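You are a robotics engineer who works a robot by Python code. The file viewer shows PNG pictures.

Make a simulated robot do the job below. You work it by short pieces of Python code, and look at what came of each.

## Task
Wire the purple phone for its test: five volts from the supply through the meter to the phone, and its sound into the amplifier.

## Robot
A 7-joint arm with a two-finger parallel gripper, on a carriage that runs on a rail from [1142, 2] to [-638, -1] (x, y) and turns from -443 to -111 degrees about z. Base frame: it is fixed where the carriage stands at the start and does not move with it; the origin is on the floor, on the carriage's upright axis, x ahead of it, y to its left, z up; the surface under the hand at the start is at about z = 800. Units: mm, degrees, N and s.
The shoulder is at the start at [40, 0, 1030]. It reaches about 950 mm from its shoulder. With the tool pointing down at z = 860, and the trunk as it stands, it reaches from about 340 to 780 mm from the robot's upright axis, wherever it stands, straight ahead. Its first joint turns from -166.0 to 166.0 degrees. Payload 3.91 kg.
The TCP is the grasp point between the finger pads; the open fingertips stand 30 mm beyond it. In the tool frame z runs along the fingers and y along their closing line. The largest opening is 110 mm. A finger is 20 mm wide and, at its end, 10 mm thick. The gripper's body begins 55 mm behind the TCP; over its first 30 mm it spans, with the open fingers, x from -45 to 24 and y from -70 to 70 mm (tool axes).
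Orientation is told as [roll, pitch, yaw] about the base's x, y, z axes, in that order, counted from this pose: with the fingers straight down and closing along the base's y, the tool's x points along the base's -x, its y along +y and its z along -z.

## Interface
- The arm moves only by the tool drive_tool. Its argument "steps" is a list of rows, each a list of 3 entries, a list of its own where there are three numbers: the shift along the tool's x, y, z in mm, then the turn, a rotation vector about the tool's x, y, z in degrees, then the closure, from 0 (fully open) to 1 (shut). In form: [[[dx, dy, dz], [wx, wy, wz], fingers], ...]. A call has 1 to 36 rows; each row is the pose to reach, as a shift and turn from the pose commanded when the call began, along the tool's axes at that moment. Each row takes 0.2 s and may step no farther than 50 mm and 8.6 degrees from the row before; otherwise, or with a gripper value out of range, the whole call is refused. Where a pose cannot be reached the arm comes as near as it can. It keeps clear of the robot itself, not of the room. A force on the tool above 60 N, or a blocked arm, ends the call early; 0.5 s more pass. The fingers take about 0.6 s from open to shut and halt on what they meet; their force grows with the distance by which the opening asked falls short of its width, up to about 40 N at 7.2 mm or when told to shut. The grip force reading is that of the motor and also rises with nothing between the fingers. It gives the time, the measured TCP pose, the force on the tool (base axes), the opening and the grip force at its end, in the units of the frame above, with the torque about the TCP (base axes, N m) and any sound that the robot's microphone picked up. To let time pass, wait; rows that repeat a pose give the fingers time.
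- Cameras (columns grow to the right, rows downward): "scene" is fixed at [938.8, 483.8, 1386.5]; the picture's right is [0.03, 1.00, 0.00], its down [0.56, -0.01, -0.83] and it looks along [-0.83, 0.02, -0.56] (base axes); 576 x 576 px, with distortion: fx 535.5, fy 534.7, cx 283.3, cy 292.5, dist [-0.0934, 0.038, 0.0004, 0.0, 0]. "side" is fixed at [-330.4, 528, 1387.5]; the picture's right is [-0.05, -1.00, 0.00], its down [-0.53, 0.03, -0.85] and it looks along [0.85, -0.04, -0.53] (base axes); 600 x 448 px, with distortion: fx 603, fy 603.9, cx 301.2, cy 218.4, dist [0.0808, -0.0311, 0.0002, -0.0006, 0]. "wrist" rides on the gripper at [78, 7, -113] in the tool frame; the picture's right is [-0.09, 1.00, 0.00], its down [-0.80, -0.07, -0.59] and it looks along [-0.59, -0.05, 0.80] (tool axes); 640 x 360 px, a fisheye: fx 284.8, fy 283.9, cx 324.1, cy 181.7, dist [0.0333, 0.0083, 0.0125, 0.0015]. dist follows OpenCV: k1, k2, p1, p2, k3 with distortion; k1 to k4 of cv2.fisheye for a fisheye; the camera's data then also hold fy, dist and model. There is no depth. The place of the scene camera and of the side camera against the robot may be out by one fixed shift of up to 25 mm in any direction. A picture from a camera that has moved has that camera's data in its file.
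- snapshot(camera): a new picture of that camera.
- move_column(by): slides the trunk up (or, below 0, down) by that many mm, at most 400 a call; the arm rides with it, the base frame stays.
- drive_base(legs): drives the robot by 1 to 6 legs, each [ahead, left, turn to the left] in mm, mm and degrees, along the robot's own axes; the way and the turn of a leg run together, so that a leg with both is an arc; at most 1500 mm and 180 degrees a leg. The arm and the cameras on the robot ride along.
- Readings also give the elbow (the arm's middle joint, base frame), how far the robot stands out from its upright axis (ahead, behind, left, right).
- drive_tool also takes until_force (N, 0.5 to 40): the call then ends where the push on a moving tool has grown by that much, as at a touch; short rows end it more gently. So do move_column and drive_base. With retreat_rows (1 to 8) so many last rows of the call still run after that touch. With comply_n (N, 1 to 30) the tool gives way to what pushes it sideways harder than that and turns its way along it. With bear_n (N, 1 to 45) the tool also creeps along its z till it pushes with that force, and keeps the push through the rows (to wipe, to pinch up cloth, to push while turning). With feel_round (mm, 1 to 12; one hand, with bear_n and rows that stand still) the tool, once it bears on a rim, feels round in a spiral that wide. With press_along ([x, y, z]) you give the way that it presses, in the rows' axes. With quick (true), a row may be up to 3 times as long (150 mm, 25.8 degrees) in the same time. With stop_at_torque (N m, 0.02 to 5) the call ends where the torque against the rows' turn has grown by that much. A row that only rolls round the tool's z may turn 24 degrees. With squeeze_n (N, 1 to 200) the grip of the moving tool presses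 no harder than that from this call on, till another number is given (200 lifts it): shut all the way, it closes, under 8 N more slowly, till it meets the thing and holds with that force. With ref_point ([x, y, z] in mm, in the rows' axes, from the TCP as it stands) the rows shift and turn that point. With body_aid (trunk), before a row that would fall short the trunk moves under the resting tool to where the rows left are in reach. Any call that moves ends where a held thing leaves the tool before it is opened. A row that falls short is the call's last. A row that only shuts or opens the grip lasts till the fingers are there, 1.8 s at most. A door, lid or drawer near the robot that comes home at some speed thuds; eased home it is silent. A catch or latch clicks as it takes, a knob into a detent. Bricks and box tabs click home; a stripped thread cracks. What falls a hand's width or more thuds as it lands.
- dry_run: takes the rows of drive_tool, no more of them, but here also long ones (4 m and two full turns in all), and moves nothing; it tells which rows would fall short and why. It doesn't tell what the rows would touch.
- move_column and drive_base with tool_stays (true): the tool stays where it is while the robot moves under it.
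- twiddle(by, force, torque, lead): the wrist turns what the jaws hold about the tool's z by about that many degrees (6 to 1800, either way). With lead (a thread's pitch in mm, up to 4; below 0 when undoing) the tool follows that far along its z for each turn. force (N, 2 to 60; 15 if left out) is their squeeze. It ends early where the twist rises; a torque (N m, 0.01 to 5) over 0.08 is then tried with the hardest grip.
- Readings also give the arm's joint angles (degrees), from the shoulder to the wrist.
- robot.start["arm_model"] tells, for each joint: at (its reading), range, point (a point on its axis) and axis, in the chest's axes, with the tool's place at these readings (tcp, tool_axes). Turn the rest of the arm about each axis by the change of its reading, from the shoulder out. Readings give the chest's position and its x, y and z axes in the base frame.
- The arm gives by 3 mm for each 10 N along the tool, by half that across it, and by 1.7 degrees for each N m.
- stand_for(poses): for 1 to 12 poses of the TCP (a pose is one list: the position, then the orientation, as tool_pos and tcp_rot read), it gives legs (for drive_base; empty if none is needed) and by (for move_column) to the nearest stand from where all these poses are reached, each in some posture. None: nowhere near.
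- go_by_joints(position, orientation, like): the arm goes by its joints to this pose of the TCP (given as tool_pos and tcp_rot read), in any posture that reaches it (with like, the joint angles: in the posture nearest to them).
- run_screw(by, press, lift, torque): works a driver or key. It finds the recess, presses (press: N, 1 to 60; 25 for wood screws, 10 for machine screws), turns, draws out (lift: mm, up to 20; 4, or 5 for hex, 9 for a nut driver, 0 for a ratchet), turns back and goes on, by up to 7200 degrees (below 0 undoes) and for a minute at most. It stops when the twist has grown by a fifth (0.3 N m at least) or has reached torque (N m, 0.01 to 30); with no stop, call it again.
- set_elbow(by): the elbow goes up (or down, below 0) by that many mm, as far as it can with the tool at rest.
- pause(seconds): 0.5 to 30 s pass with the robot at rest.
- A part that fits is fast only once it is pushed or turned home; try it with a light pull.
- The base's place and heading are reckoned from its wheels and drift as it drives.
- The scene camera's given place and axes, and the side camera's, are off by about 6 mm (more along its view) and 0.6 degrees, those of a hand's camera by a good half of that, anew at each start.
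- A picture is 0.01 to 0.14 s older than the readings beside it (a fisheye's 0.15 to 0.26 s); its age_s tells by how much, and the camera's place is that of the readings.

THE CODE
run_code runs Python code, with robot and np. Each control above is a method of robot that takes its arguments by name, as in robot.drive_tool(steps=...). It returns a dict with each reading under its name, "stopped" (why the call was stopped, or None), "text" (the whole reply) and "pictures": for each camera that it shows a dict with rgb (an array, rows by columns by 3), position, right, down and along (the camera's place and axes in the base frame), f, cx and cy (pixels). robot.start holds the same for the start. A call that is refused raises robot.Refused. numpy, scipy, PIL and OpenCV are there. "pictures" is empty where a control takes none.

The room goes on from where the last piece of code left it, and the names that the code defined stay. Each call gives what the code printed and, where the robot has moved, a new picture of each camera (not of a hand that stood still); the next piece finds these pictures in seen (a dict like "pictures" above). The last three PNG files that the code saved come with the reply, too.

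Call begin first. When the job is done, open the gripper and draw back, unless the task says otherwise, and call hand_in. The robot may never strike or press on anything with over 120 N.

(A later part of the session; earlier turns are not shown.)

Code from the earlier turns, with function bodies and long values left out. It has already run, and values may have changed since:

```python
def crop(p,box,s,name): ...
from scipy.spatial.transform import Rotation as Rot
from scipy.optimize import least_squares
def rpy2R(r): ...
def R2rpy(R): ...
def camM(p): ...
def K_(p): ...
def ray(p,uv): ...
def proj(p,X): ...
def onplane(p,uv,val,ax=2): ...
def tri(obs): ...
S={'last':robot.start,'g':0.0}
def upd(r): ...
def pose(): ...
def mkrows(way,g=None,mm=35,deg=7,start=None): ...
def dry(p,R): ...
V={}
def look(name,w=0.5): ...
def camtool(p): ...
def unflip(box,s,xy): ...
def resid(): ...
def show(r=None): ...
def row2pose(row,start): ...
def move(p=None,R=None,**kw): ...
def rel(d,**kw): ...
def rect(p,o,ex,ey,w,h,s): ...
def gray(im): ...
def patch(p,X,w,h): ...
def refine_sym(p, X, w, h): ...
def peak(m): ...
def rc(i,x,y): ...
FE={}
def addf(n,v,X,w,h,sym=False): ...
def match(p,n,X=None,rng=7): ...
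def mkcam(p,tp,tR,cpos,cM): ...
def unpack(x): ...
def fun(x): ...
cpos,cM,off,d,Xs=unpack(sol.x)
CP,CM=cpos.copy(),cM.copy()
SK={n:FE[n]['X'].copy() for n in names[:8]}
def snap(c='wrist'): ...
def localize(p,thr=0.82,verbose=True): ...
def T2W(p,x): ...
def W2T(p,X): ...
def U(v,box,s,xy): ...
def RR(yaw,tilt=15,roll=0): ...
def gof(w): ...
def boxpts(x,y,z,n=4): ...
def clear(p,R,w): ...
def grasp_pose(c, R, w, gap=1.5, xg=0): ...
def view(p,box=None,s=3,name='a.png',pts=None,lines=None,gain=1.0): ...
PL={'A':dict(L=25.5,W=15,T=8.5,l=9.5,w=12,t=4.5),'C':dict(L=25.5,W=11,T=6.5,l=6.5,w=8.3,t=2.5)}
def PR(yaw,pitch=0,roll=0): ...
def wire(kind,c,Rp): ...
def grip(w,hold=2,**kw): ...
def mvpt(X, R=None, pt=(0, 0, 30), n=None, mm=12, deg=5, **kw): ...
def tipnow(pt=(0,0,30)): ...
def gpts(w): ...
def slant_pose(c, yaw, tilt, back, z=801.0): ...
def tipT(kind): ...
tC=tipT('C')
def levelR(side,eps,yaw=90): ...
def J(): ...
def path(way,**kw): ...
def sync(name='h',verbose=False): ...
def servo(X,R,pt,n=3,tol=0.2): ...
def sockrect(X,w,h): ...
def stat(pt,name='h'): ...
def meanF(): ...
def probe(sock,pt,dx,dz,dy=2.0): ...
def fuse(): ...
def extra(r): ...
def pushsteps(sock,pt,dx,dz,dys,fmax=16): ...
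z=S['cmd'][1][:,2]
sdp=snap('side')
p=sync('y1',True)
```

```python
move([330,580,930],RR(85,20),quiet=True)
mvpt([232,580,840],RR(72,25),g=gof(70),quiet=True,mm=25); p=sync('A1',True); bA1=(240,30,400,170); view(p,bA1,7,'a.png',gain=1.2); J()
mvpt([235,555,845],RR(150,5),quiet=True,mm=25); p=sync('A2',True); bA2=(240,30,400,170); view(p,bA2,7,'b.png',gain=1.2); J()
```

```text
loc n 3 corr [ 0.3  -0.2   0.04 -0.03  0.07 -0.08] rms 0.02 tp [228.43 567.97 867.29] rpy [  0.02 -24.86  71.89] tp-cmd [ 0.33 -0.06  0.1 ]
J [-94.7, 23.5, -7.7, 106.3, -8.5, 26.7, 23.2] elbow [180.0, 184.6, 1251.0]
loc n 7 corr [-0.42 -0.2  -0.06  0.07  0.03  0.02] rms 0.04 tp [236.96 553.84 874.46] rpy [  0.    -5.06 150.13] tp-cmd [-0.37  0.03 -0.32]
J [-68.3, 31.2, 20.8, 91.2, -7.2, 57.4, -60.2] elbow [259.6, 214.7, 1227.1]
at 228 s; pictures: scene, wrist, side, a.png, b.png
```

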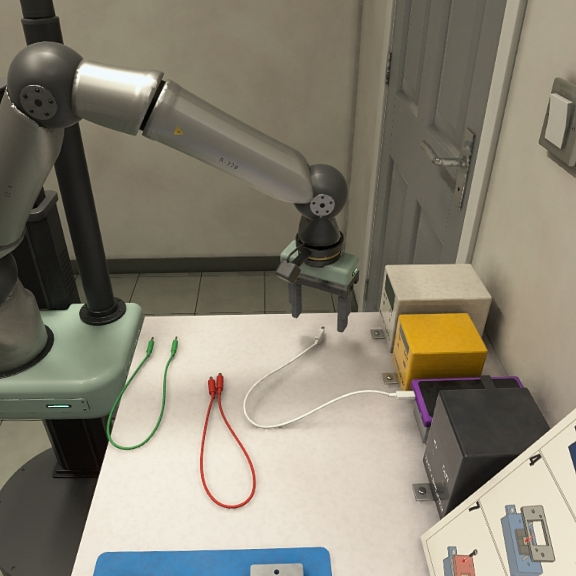

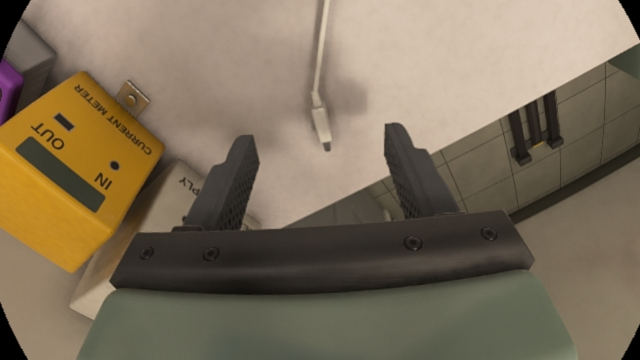

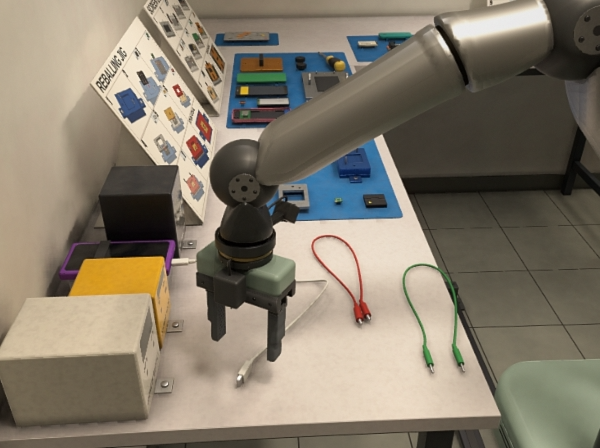

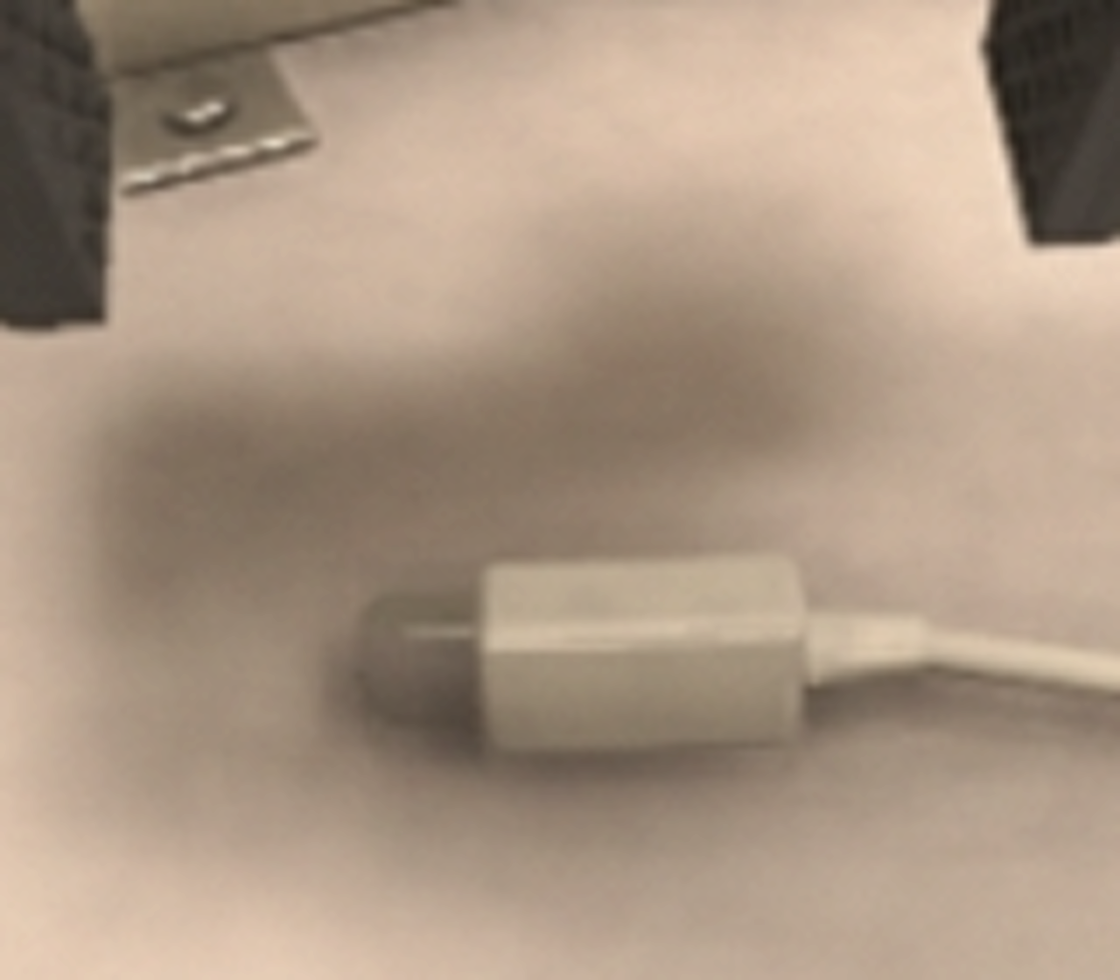

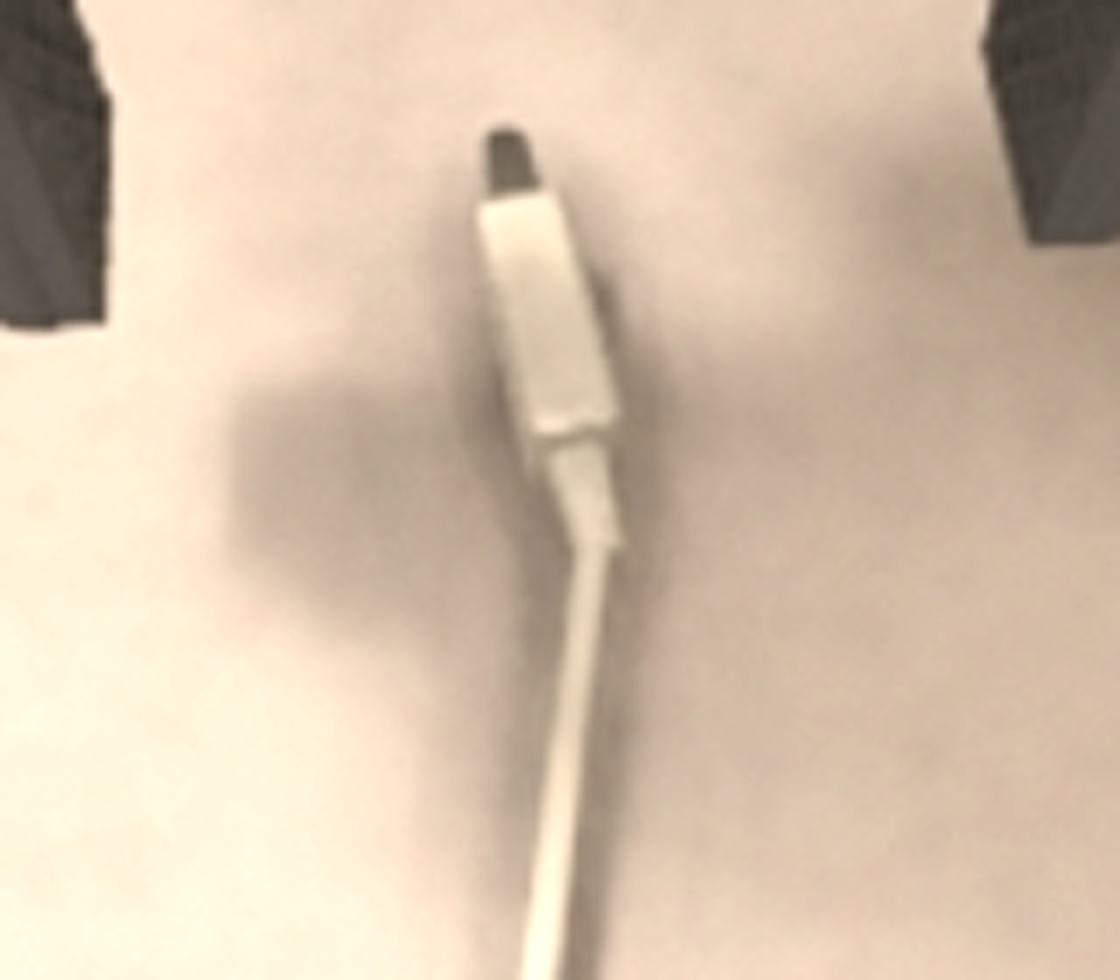

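```python
# corners: (sx along axis, sy left, sz up)
def fitbox(obs,x0,dims,free_dims=True):
    def f(x):
        Rp=PR(x[3],x[4],x[5]); r=[]
        for v,box,s,xy,c in obs:
            r+=list(proj(V[v],x[:3]+Rp@(np.array(c)*x[6:9]/2))-unflip(box,s,xy))
        return np.r_[np.array(r)/0.4,(x[6:9]-dims)/0.5,x[4]/2,x[5]/6]
    s=least_squares(f,np.r_[x0,dims]); print(s.x,'res',np.abs(s.fun).max()); return s.x
obs=[('A1',bA1,7,(483,565),(1,-1,1)),('A1',bA1,7,(800,552),(-1,-1,1)),('A1',bA1,7,(482,642),(1,1,1)),('A1',bA1,7,(808,632),(-1,1,1)),('A1',bA1,7,(488,752),(1,1,-1)),('A1',bA1,7,(801,743),(-1,1,-1)),
('A2',bA2,7,(475,203),(1,1,1)),('A2',bA2,7,(555,190),(1,-1,1)),('A2',bA2,7,(533,433),(-1,1,1)),('A2',bA2,7,(623,417),(-1,-1,1))]
x=fitbox(obs,[228,556,807,159,0,0],np.array([25.5,8.5,15]))
cA=x[:3].copy(); yA=x[3]; PL['A'].update(L=x[6],T=x[7],W=x[8])
for v,b,n in(('A1',bA1,'a.png'),('A2',bA2,'b.png')): view(V[v],b,7,n,lines=wire('A',cA,PR(yA,x[4],x[5]+90)),gain=1.1)
```

```text
[229.07 557.89 806.82 157.88   0.98  -1.95  25.26   8.07  14.56] res 1.8225976502947105
at 228 s; pictures: a.png, b.png
```

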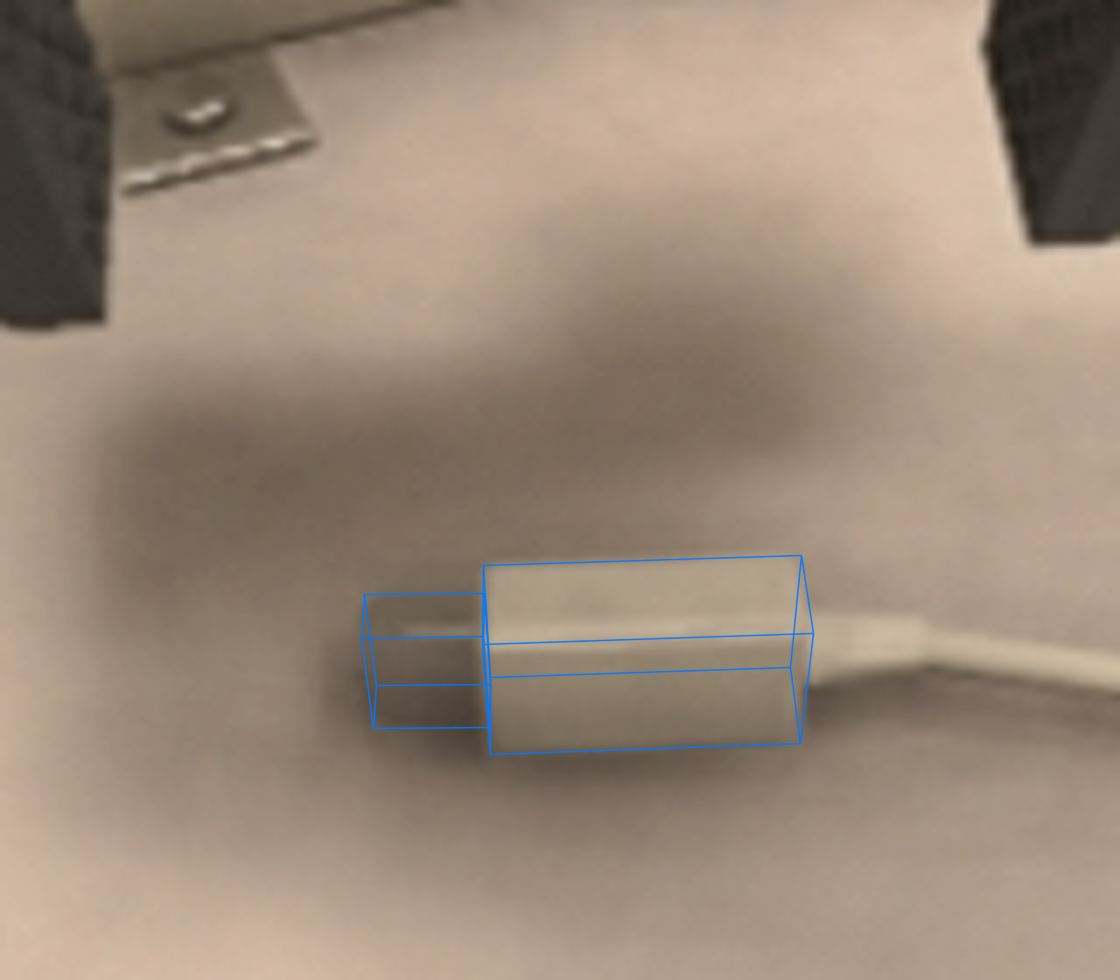

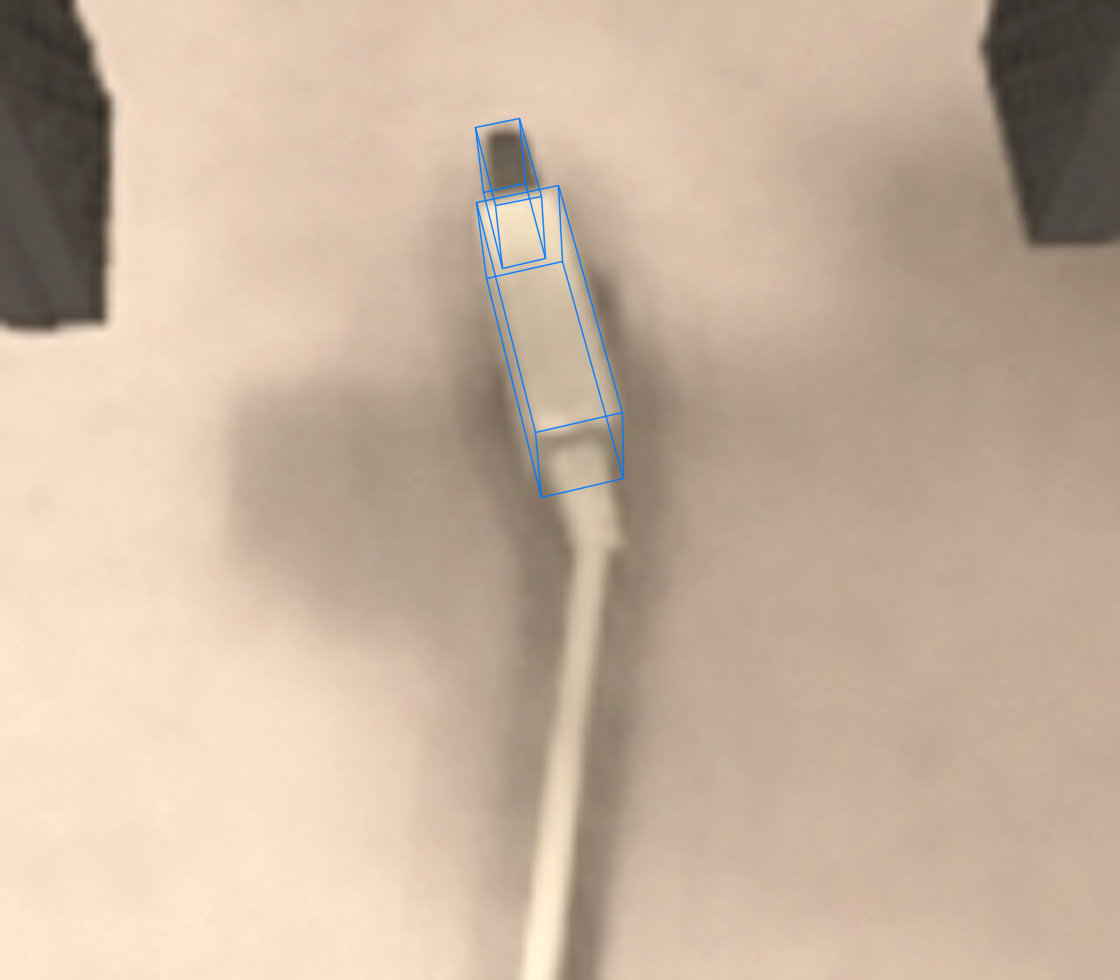

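```python
pg,R=slant_pose(cA,yA,45,4.5,801.0); print(pg,clear(pg,R,20))
mvpt([240,553,845],RR(yA,30),g=gof(20),quiet=True,mm=25)
move(pg+[0,0,22],R,quiet=True); p=sync('h',True); J()
move(pg+[0,0,5],R,mm=5,quiet=True)
r=move(pg,R,mm=1,until_force=3); pa=V['gA0']=localize(look('gA0'))
view(pa,(280,90,370,170),12,'a.png',lines=wire('A',cA,PR(yA,0,90)),gain=1.1)
view(pa,(280,90,370,170),12,'b.png',gain=1.1)
```

```text
[246.34 550.87 829.28] {'f_table': 1.0, 'f_sup': 88.3, 'b_table': 32.5, 'b_sup': 67.2}
loc n 9 corr [ 0.8  -0.4   0.1   0.02 -0.23 -0.  ] rms 0.04 tp [247.39 550.83 851.65] rpy [ -0.   -44.56 157.75] tp-cmd [ 0.98 -0.15  0.29]
J [-38.2, 41.4, 43.0, 98.9, 24.2, 47.1, -101.8] elbow [385.2, 186.2, 1185.7]
t 233.9 pos [246.4, 550.5, 830.3] rot [-0.1, -45.0, 157.6] F [-0.4, 0.3, 0.4] M [-0.02, 0.0, -0.02] open 19.7 ff 0.0 stop None res [ 0.06 -0.37  1.02  0.07 -0.03 -0.35]
loc n 6 corr [-0.15 -0.7  -0.07  0.15  0.13  0.02] rms 0.36 tp [246.18 550.02 829.64] rpy [ -0.18 -45.18 157.86] tp-cmd [-0.17 -0.8   0.23]
at 234 s; pictures: scene, wrist, side, a.png, b.png
```

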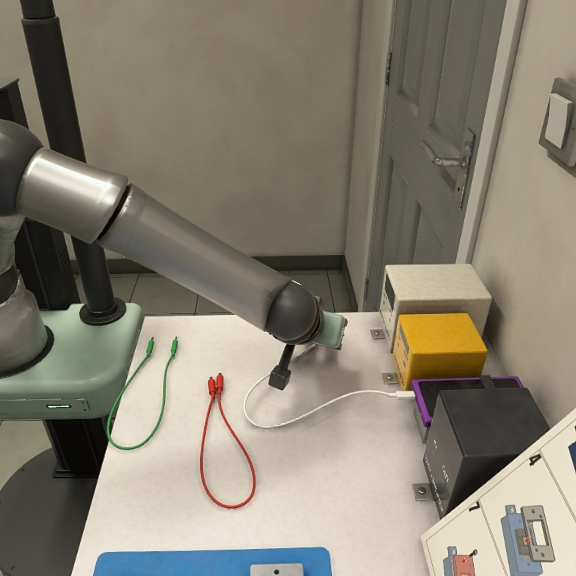

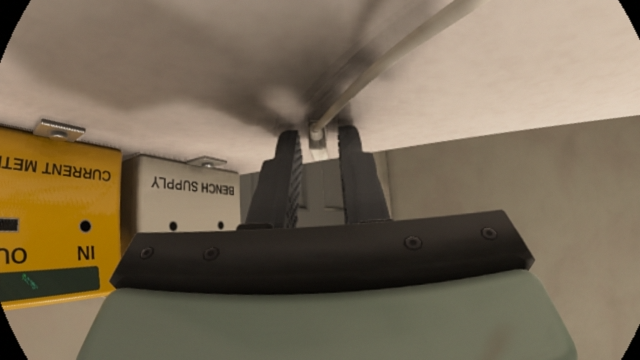

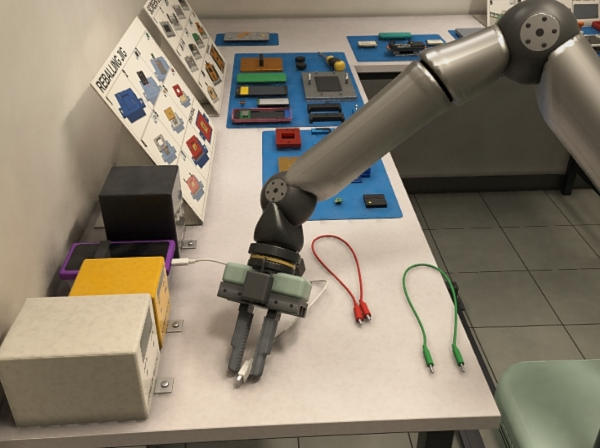

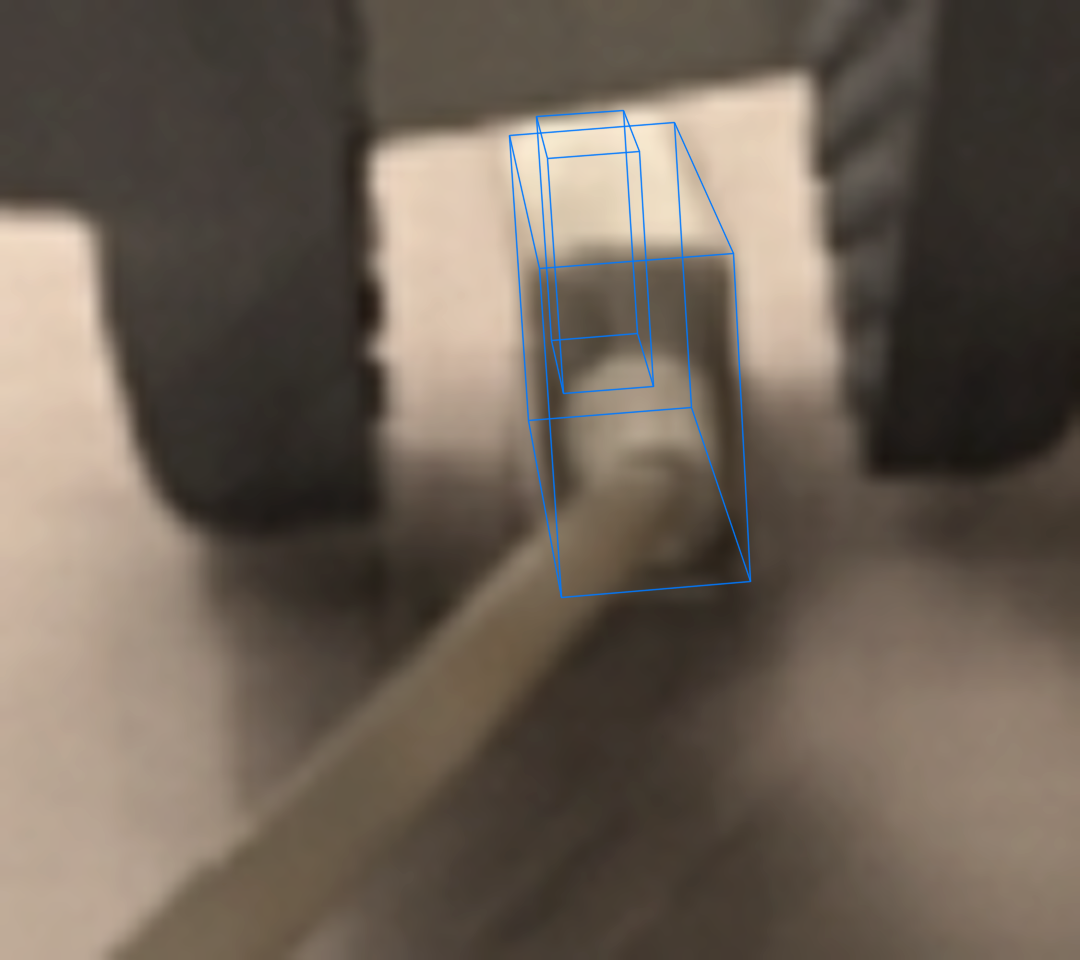

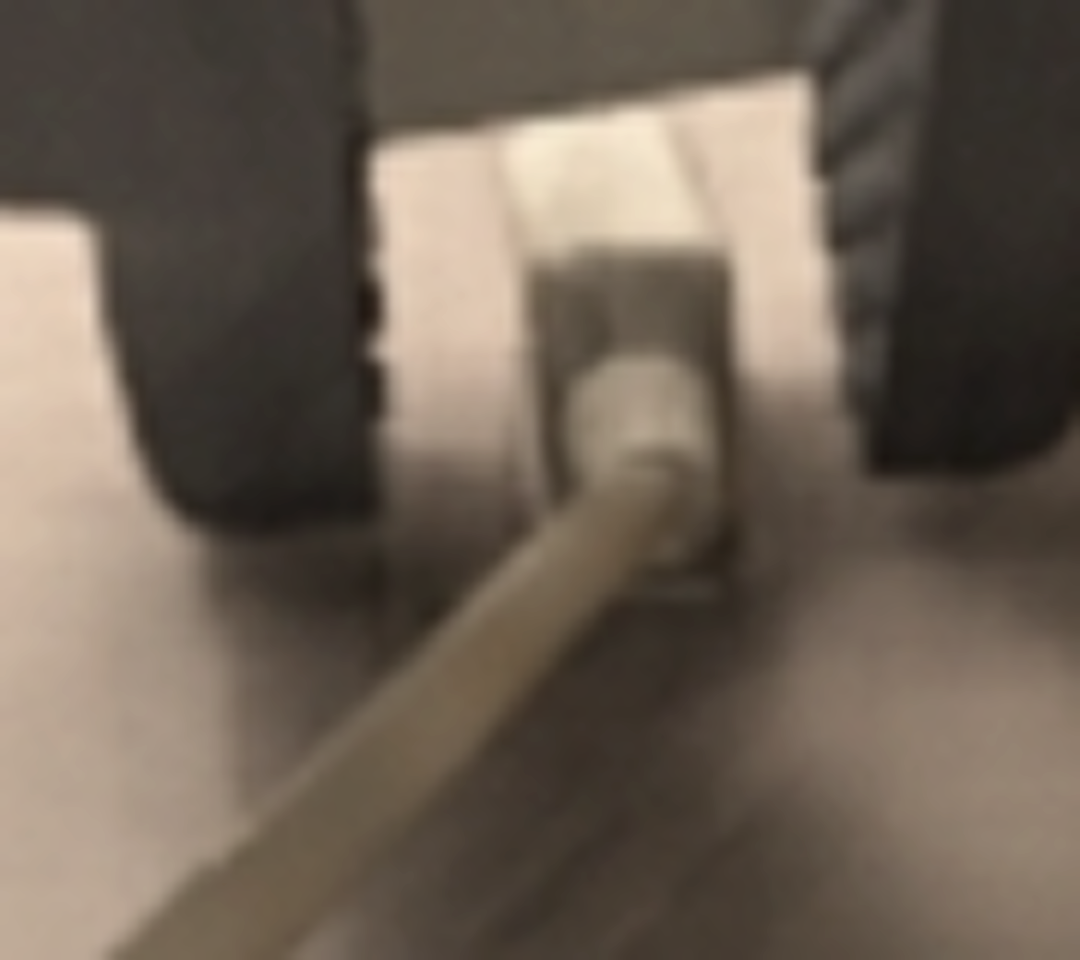

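```python
grip(0,squeeze_n=30)
cT=W2T(pa,cA+[0,0,0.25]); cT[1]=-0.3; RT=RR(yA,45).T@PR(yA,0.3,90); tA=tipT('A'); print(cT,tA)
rel([0,0,25],mm=6,quiet=True); pc=V['gA2']=look('gA2')
view(pc,(280,90,370,170),12,'a.png',lines=wire('A',T2W(pc,cT),pc['tR']@RT),gain=1.2)
mvpt([265,590,845],RR(135,22,-5),pt=tA,quiet=True); J()
mvpt([310,615,860],RR(105,15,-35),pt=tA,quiet=True); J()
mvpt([340,630,868],RR(95,32,-62),pt=tA,quiet=True); J()
```

```text
t 235.8 pos [246.5, 550.8, 830.5] rot [-0.2, -45.2, 158.3] F [0.0, -0.6, 2.0] M [0.01, 0.06, -0.05] open 7.9 ff 28.7 stop None res [ 0.15 -0.02  1.09  0.2   0.14  0.32]
   > mean force: [-0.42, -0.18, 1.28]
[ 2.74 -0.3  29.25] [-12.99  -0.3   44.82]
J [-57.0, 27.8, 23.3, 98.6, 8.7, 39.9, -65.6] elbow [289.4, 180.5, 1241.3]
J [-100.3, 26.3, -14.5, 102.2, -41.3, 32.9, 10.5] elbow [161.3, 201.8, 1245.7]
J [-100.6, 30.6, -10.7, 112.7, -104.9, 43.6, 68.3] elbow [153.0, 222.7, 1228.1]
at 244 s; pictures: scene, wrist, side, a.png
```

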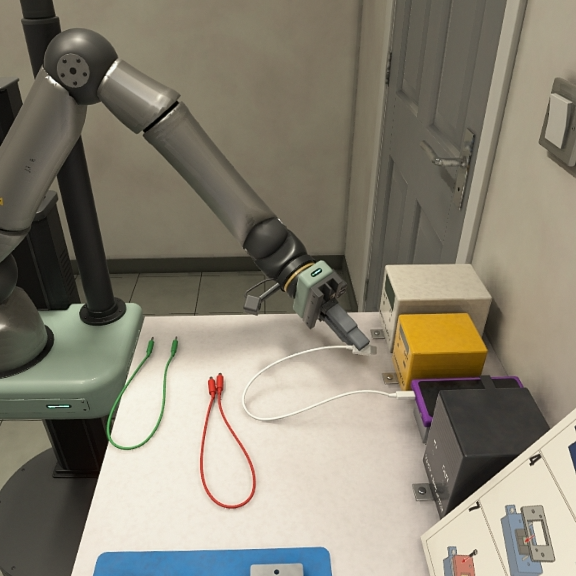

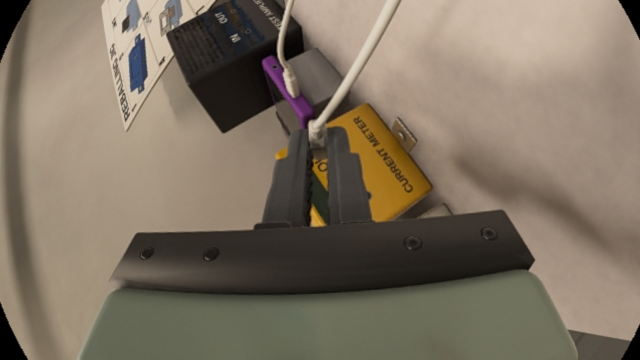

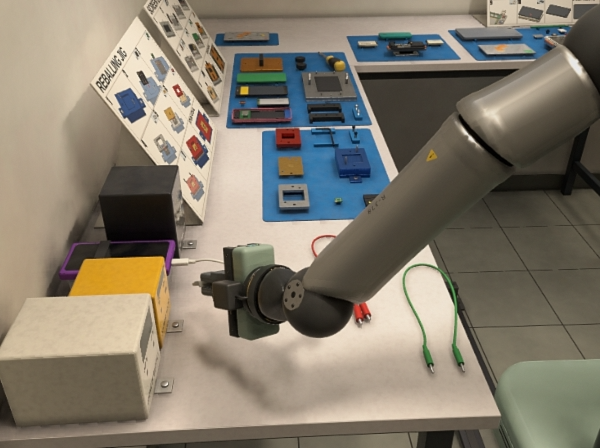

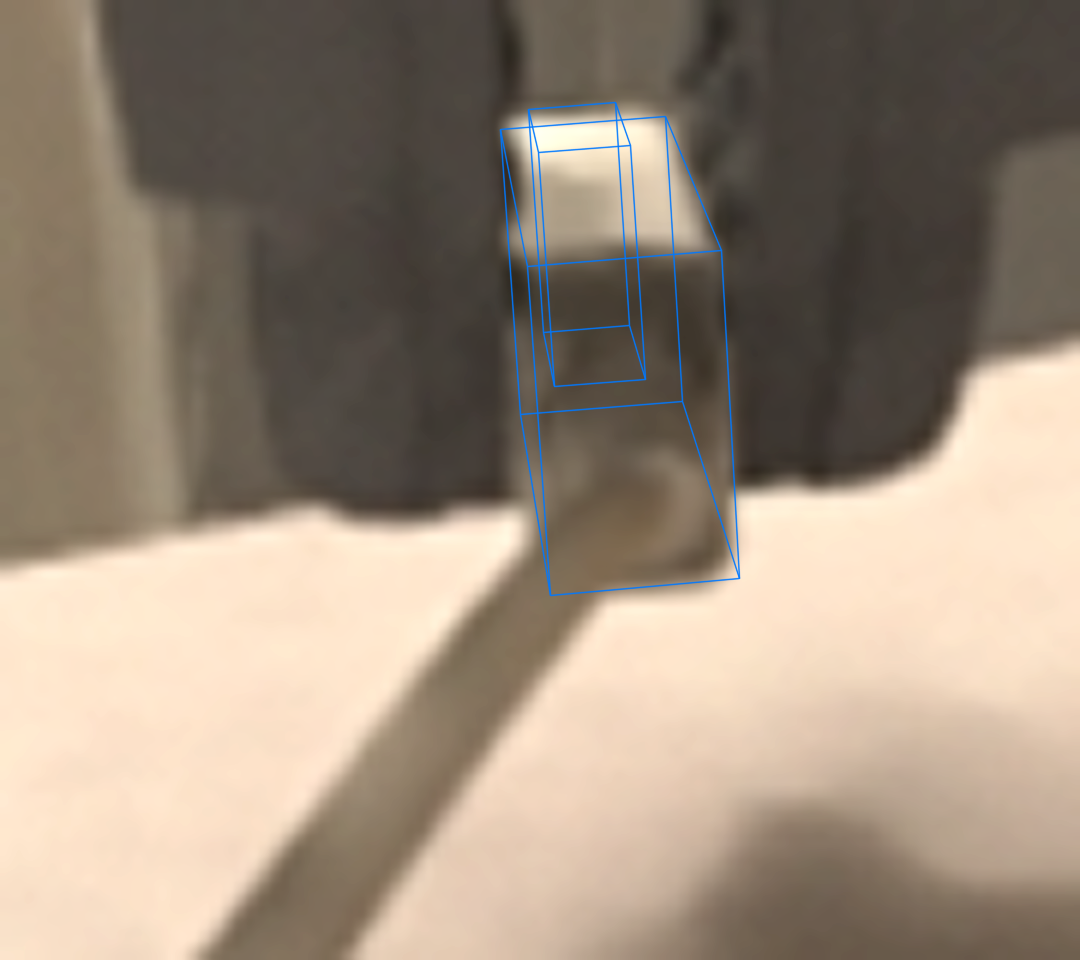

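```python
Ri=levelR('L',4.6); print(clear(SK['mO']+[0,9,0]-Ri@tA,Ri,8))
mvpt([350,650,865],levelR('L',8),pt=tA,quiet=True); J()
mvpt([350,655,858],Ri,pt=tA,quiet=True,mm=4,deg=2); p=sync('h',True)
r=mvpt([350,655,847.5],Ri,pt=tA,mm=0.7,until_force=2.5); 
p=sync('h',True); print(T2W(p,tA)); show(); J()
view(p,(200,40,440,230),5,'a.png',lines=wire('A',T2W(p,cT),p['tR']@RT),pts=[SK['mO']])
```

```text
{'f_table': 30.4, 'f_met': 2.7, 'b_table': -2.1, 'b_sup': 35.0}
J [-101.5, 38.6, -13.2, 114.0, -125.4, 57.7, 72.5] elbow [143.2, 263.7, 1195.8]
few [('tER', array([374.84, 141.36]))]
t 251.3 pos [326.1, 614.2, 850.7] rot [-85.3, 0.1, 134.8] F [0.5, -0.6, 0.3] M [-0.03, 0.01, 0.01] open 7.9 ff 28.7 stop stopped in row 16: the force on the tool changed by as much as was asked; the commanded pose now lies on the row's line, as far along as the tool got res [0. 0. 0. 0. 0. 0.]
   > stopped in row 16: the force on the tool changed by as much as was asked; the commanded pose now lies on the row's line, as far along as the tool got
few [('tER', array([360.22, 143.22]))]
[348.67 654.9  847.3 ]
t 251.8 pos [326.1, 614.2, 850.7] rot [-85.3, 0.1, 134.8] F [-0.3, -0.3, 0.5] M [-0.02, 0.03, -0.01] open 7.9 ff 28.8 stop None res [0. 0. 0. 0. 0. 0.]
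   > mean force: [0.21, -0.19, 0.3]
J [-101.4, 42.9, -13.1, 112.6, -127.0, 62.2, 75.9] elbow [139.3, 283.7, 1176.5]
at 252 s; pictures: scene, wrist, side, a.png
```

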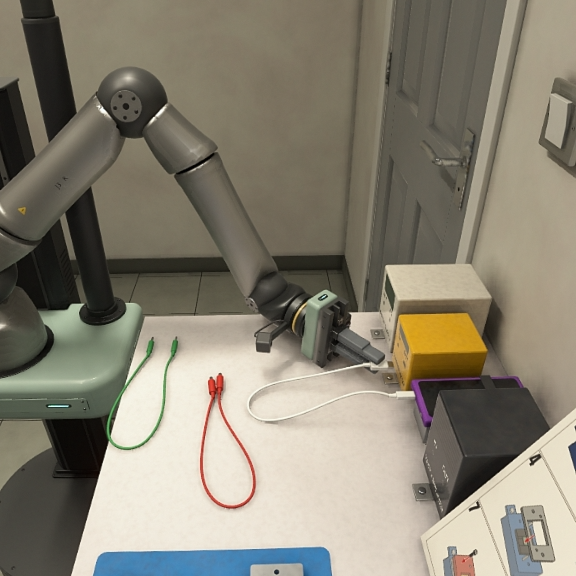

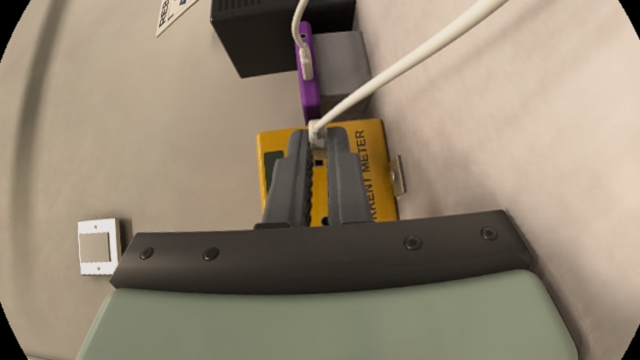

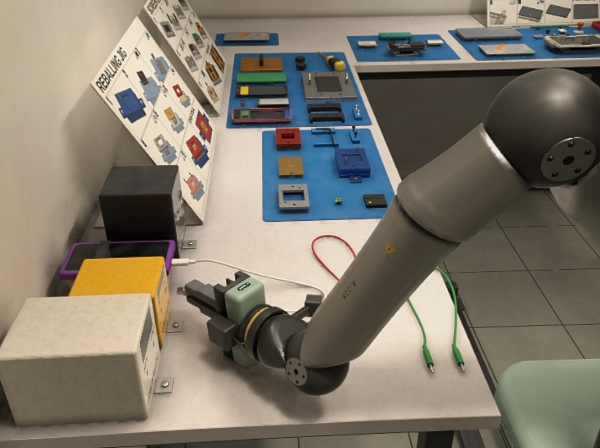

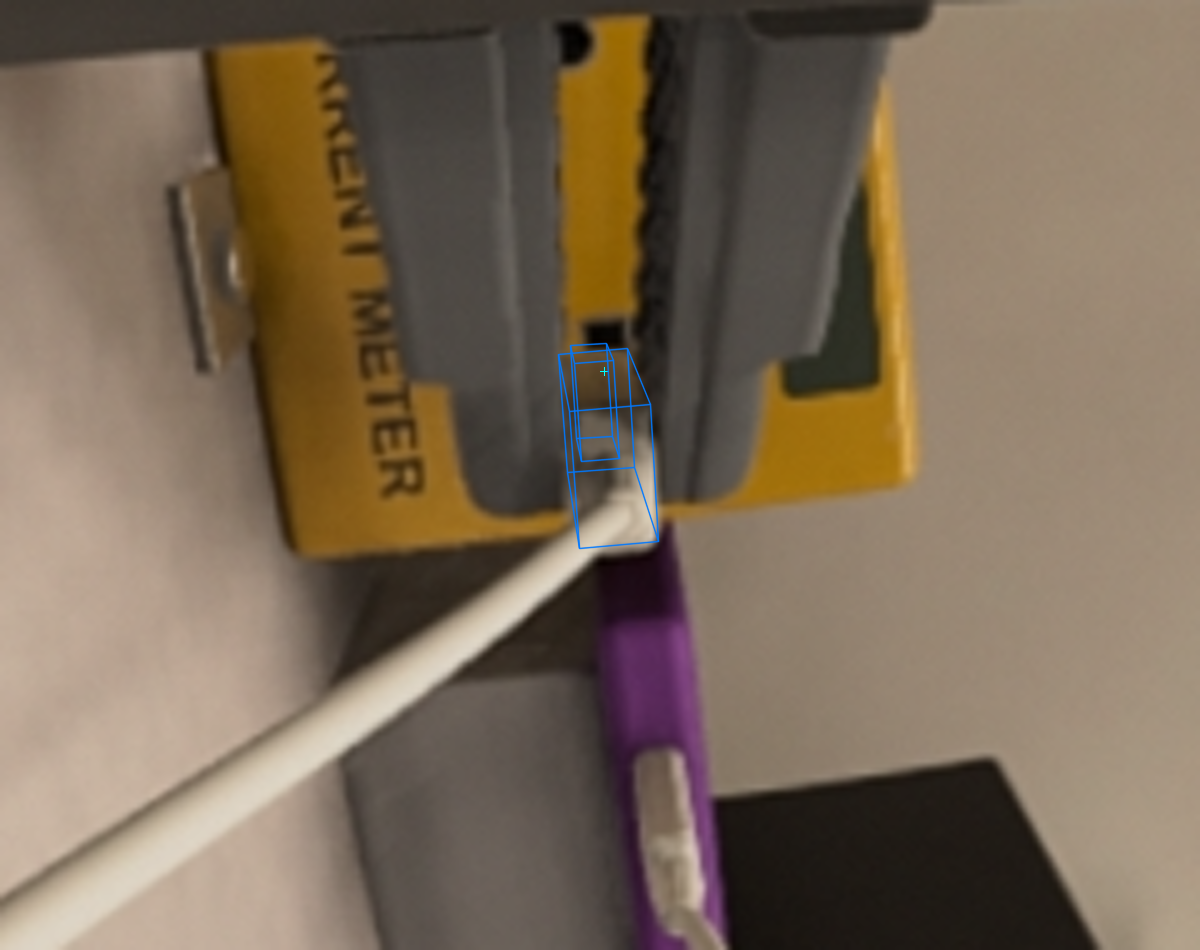

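```python
def recal(v):
    p=V[v]; tp=p['cp']+off[:3]; tR=Rot.from_rotvec(off[3:],degrees=True).as_matrix()@p['cR']
    q=mkcam(p,tp,tR,CP,CM); q['tp'],q['tR']=tp,tR; q['cp']=tp
    return localize(q,thr=0.85)
for v in('c5','c10','c8'): V[v+'k']=recal(v)
for n,x_ in(('tRE',317),('tNT',327),('tME',343),('tTER',356)): addf(n,'c5k',np.array([x_,670.5,819]),14,9)
for n,x_ in(('tNCH',203),('tSU',225),('tPP',238)): addf(n,'c8k',np.array([x_,670.5,819]),16,10)
for n,x_ in(('tST',513),('tAM',530),('tPL',546)): addf(n,'c10k',np.array([x_,670.5,819]),16,10)
rel([0,0,2],quiet=True); p=sync('h',True)
print([(n,round(match(p,n,rng=4)[1],2)) for n in FE if match(p,n,rng=4)[1]>.5])
p=servo(SK['mO']+[0,-3,0],Ri,tA); show()
view(p,(285,110,355,180),14,'a.png',gain=1.8)
view(p,(285,110,355,180),14,'b.png',lines=wire('A',T2W(p,cT),p['tR']@RT)[12:]+sockrect(SK['mO'],12.8,5.2),gain=1.8)
```

```text
loc n 12 corr [ 0.84  0.07 -0.09  0.07 -0.09  0.03] rms 0.03 tp [331.15 601.09 900.91] rpy [  0.07 -35.12  65.1 ] tp-cmd [ 0.84  0.07 -0.09]
loc n 17 corr [-0.22  0.24 -0.01 -0.19  0.03 -0.03] rms 0.05 tp [380.09 591.27 900.99] rpy [  0.22 -39.96 119.93] tp-cmd [-0.22  0.24 -0.01]
loc n 12 corr [-0.15 -0.58 -0.64 -0.02  0.05  0.18] rms 0.04 tp [260.16 590.44 900.36] rpy [ 20.16 -30.05  90.2 ] tp-cmd [-0.15 -0.58 -0.64]
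loc n 3 corr [ 0.11 -0.07 -0.38 -0.03  0.15 -0.03] rms 0.09 tp [326.36 614.36 852.18] rpy [-85.18   0.01 134.77] tp-cmd [ 0.22  0.09 -0.49]
[('mO', 0.57), ('pJ', 0.56), ('tER', 0.83), ('tNT', 0.71), ('tME', 0.84), ('tTER', 0.92)]
err [-0.02 -0.22  0.04] [-0.06  0.14  0.02]
err [-0.05 -0.32  0.04] [-0.06  0.12  0.02]
err [-0.03  0.79  0.35] [ 0.21 -0.27  0.1 ]
t 256.2 pos [328.9, 627.6, 853.0] rot [-86.0, -0.1, 134.8] F [0.0, -0.8, 0.6] M [0.0, -0.02, -0.03] open 7.9 ff 28.8 stop None res [ 1.45  0.46  0.58  0.29 -0.09  0.  ]
   > mean force: [-0.17, -0.4, 0.49]
at 256 s; pictures: scene, wrist, side, a.png, b.png
```

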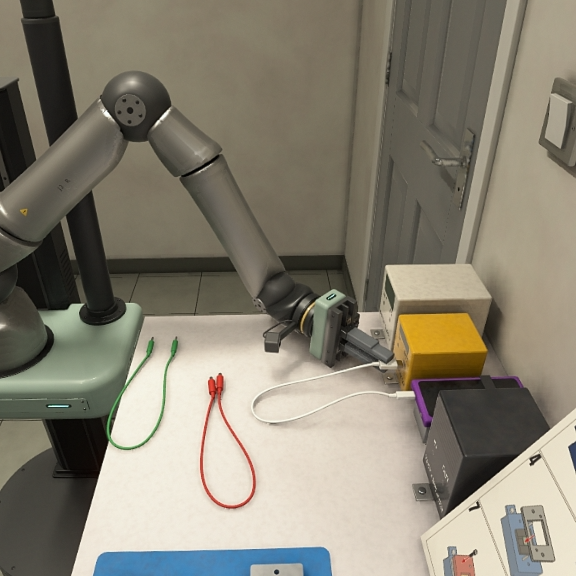

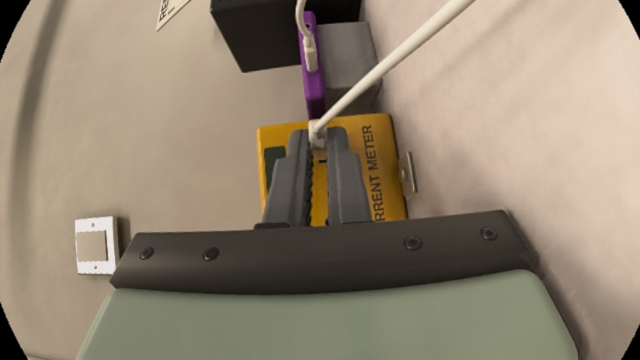

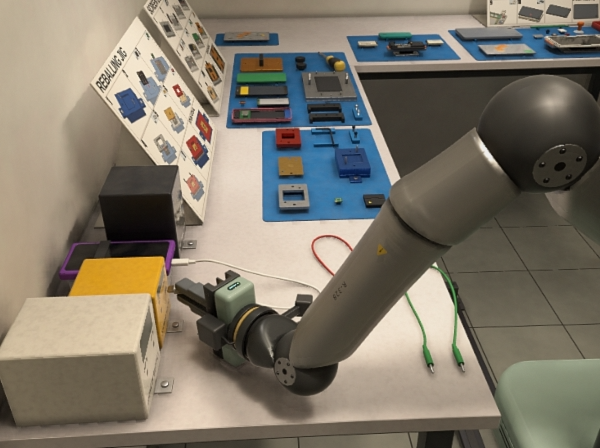

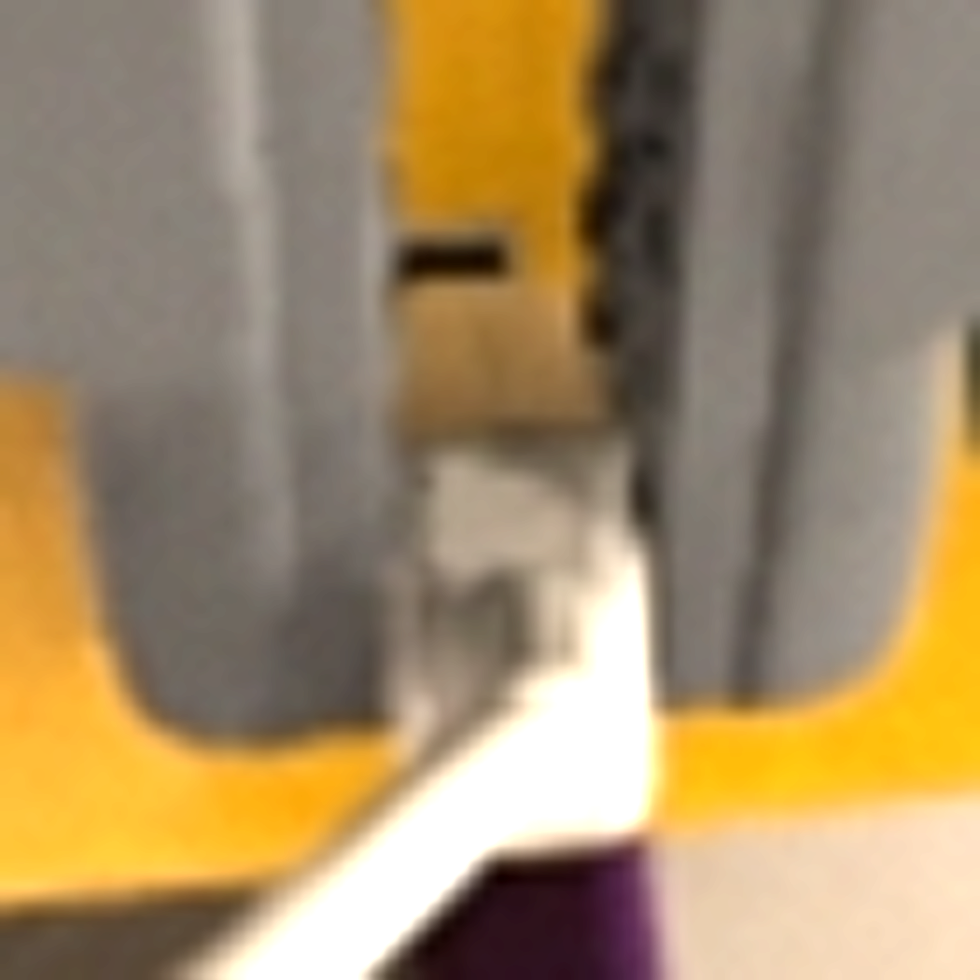

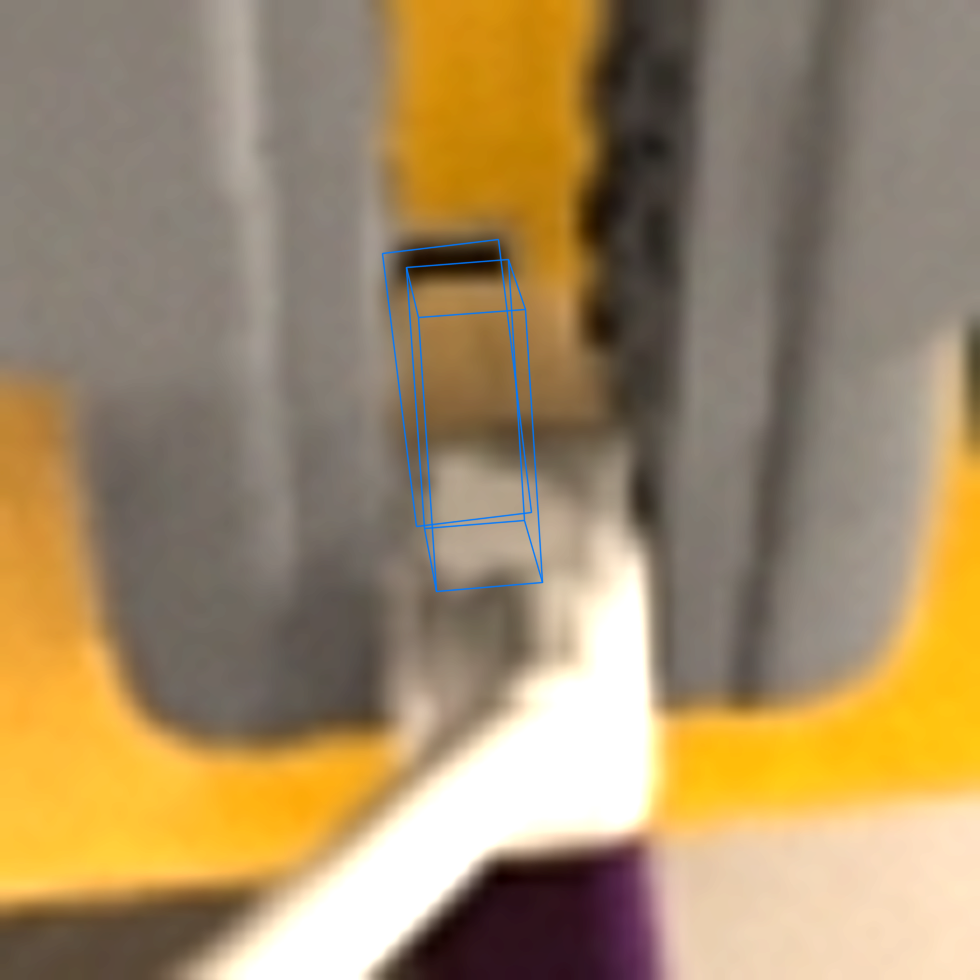

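```python
S['nofilt']=True
p=pushsteps(SK['mO'],tA,0,-0.1,[-1,0.5,2,3,4,5,6,7,8,9,10,11,12],fmax=14)
view(p,(285,110,355,180),14,'a.png',gain=1.5)
crop(snap('scene'),(350,330,430,400),12,'c.png')
```

```text
-1 tip [ 0.52 -1.05 -0.85] read [ 1.32 -0.24 -0.21] F [ 0.17 -0.11 -0.1 ] open 7.9 [] []
0.5 tip [ 0.55 -0.04 -0.87] read [ 1.52  0.16 -0.81] F [-0.3   0.15  0.18] open 7.9 [] []
2 tip [ 0.51  1.1  -0.06] read [1.41 1.83 2.11] F [-0.11 -0.61  1.61] open 7.9 [] []
3 tip [ 0.43  1.71 -0.03] read [0.6  2.53 1.63] F [ 0.29 -1.66  0.68] open 7.9 [] []
4 tip [ 0.3   2.75 -0.06] read [1.03 3.84 2.39] F [-0.33 -3.37  0.46] open 7.9 [] []
5 tip [ 0.21  3.15 -0.04] read [1.04 3.34 0.05] F [-1.02 -5.69  0.29] open 7.9 [] []
6 tip [ 0.2   3.21 -0.04] read [1.14 3.34 0.05] F [-1.21 -5.83  0.42] open 7.9 [] []
7 tip [ 0.19  3.63 -0.09] read [1.51 4.   1.65] F [-1.99 -7.94  0.64] open 7.9 [] []
8 tip [-0.05  4.05 -0.03] read [2.08 3.76 1.57] F [-2.22 -9.99  0.77] open 7.9 [] []
9 tip [-0.04  4.42 -0.04] read [1.88 4.06 1.77] F [ -2.3  -10.48   0.21] open 7.9 [] []
10 tip [ 0.02  5.38 -0.1 ] read [0.85 6.32 0.77] F [ -2.29 -12.75   0.83] open 7.9 [] []
11 tip [ 0.04  5.83 -0.13] read [0.75 6.62 0.77] F [ -2.83 -13.42   1.07] open 7.9 [] []
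12 tip [ 0.02  7.73 -0.2 ] read [0.65 8.32 0.97] F [ -2.64 -11.28   1.17] open 7.9 [] []
at 270 s; pictures: scene, wrist, side, a.png, c.png
```

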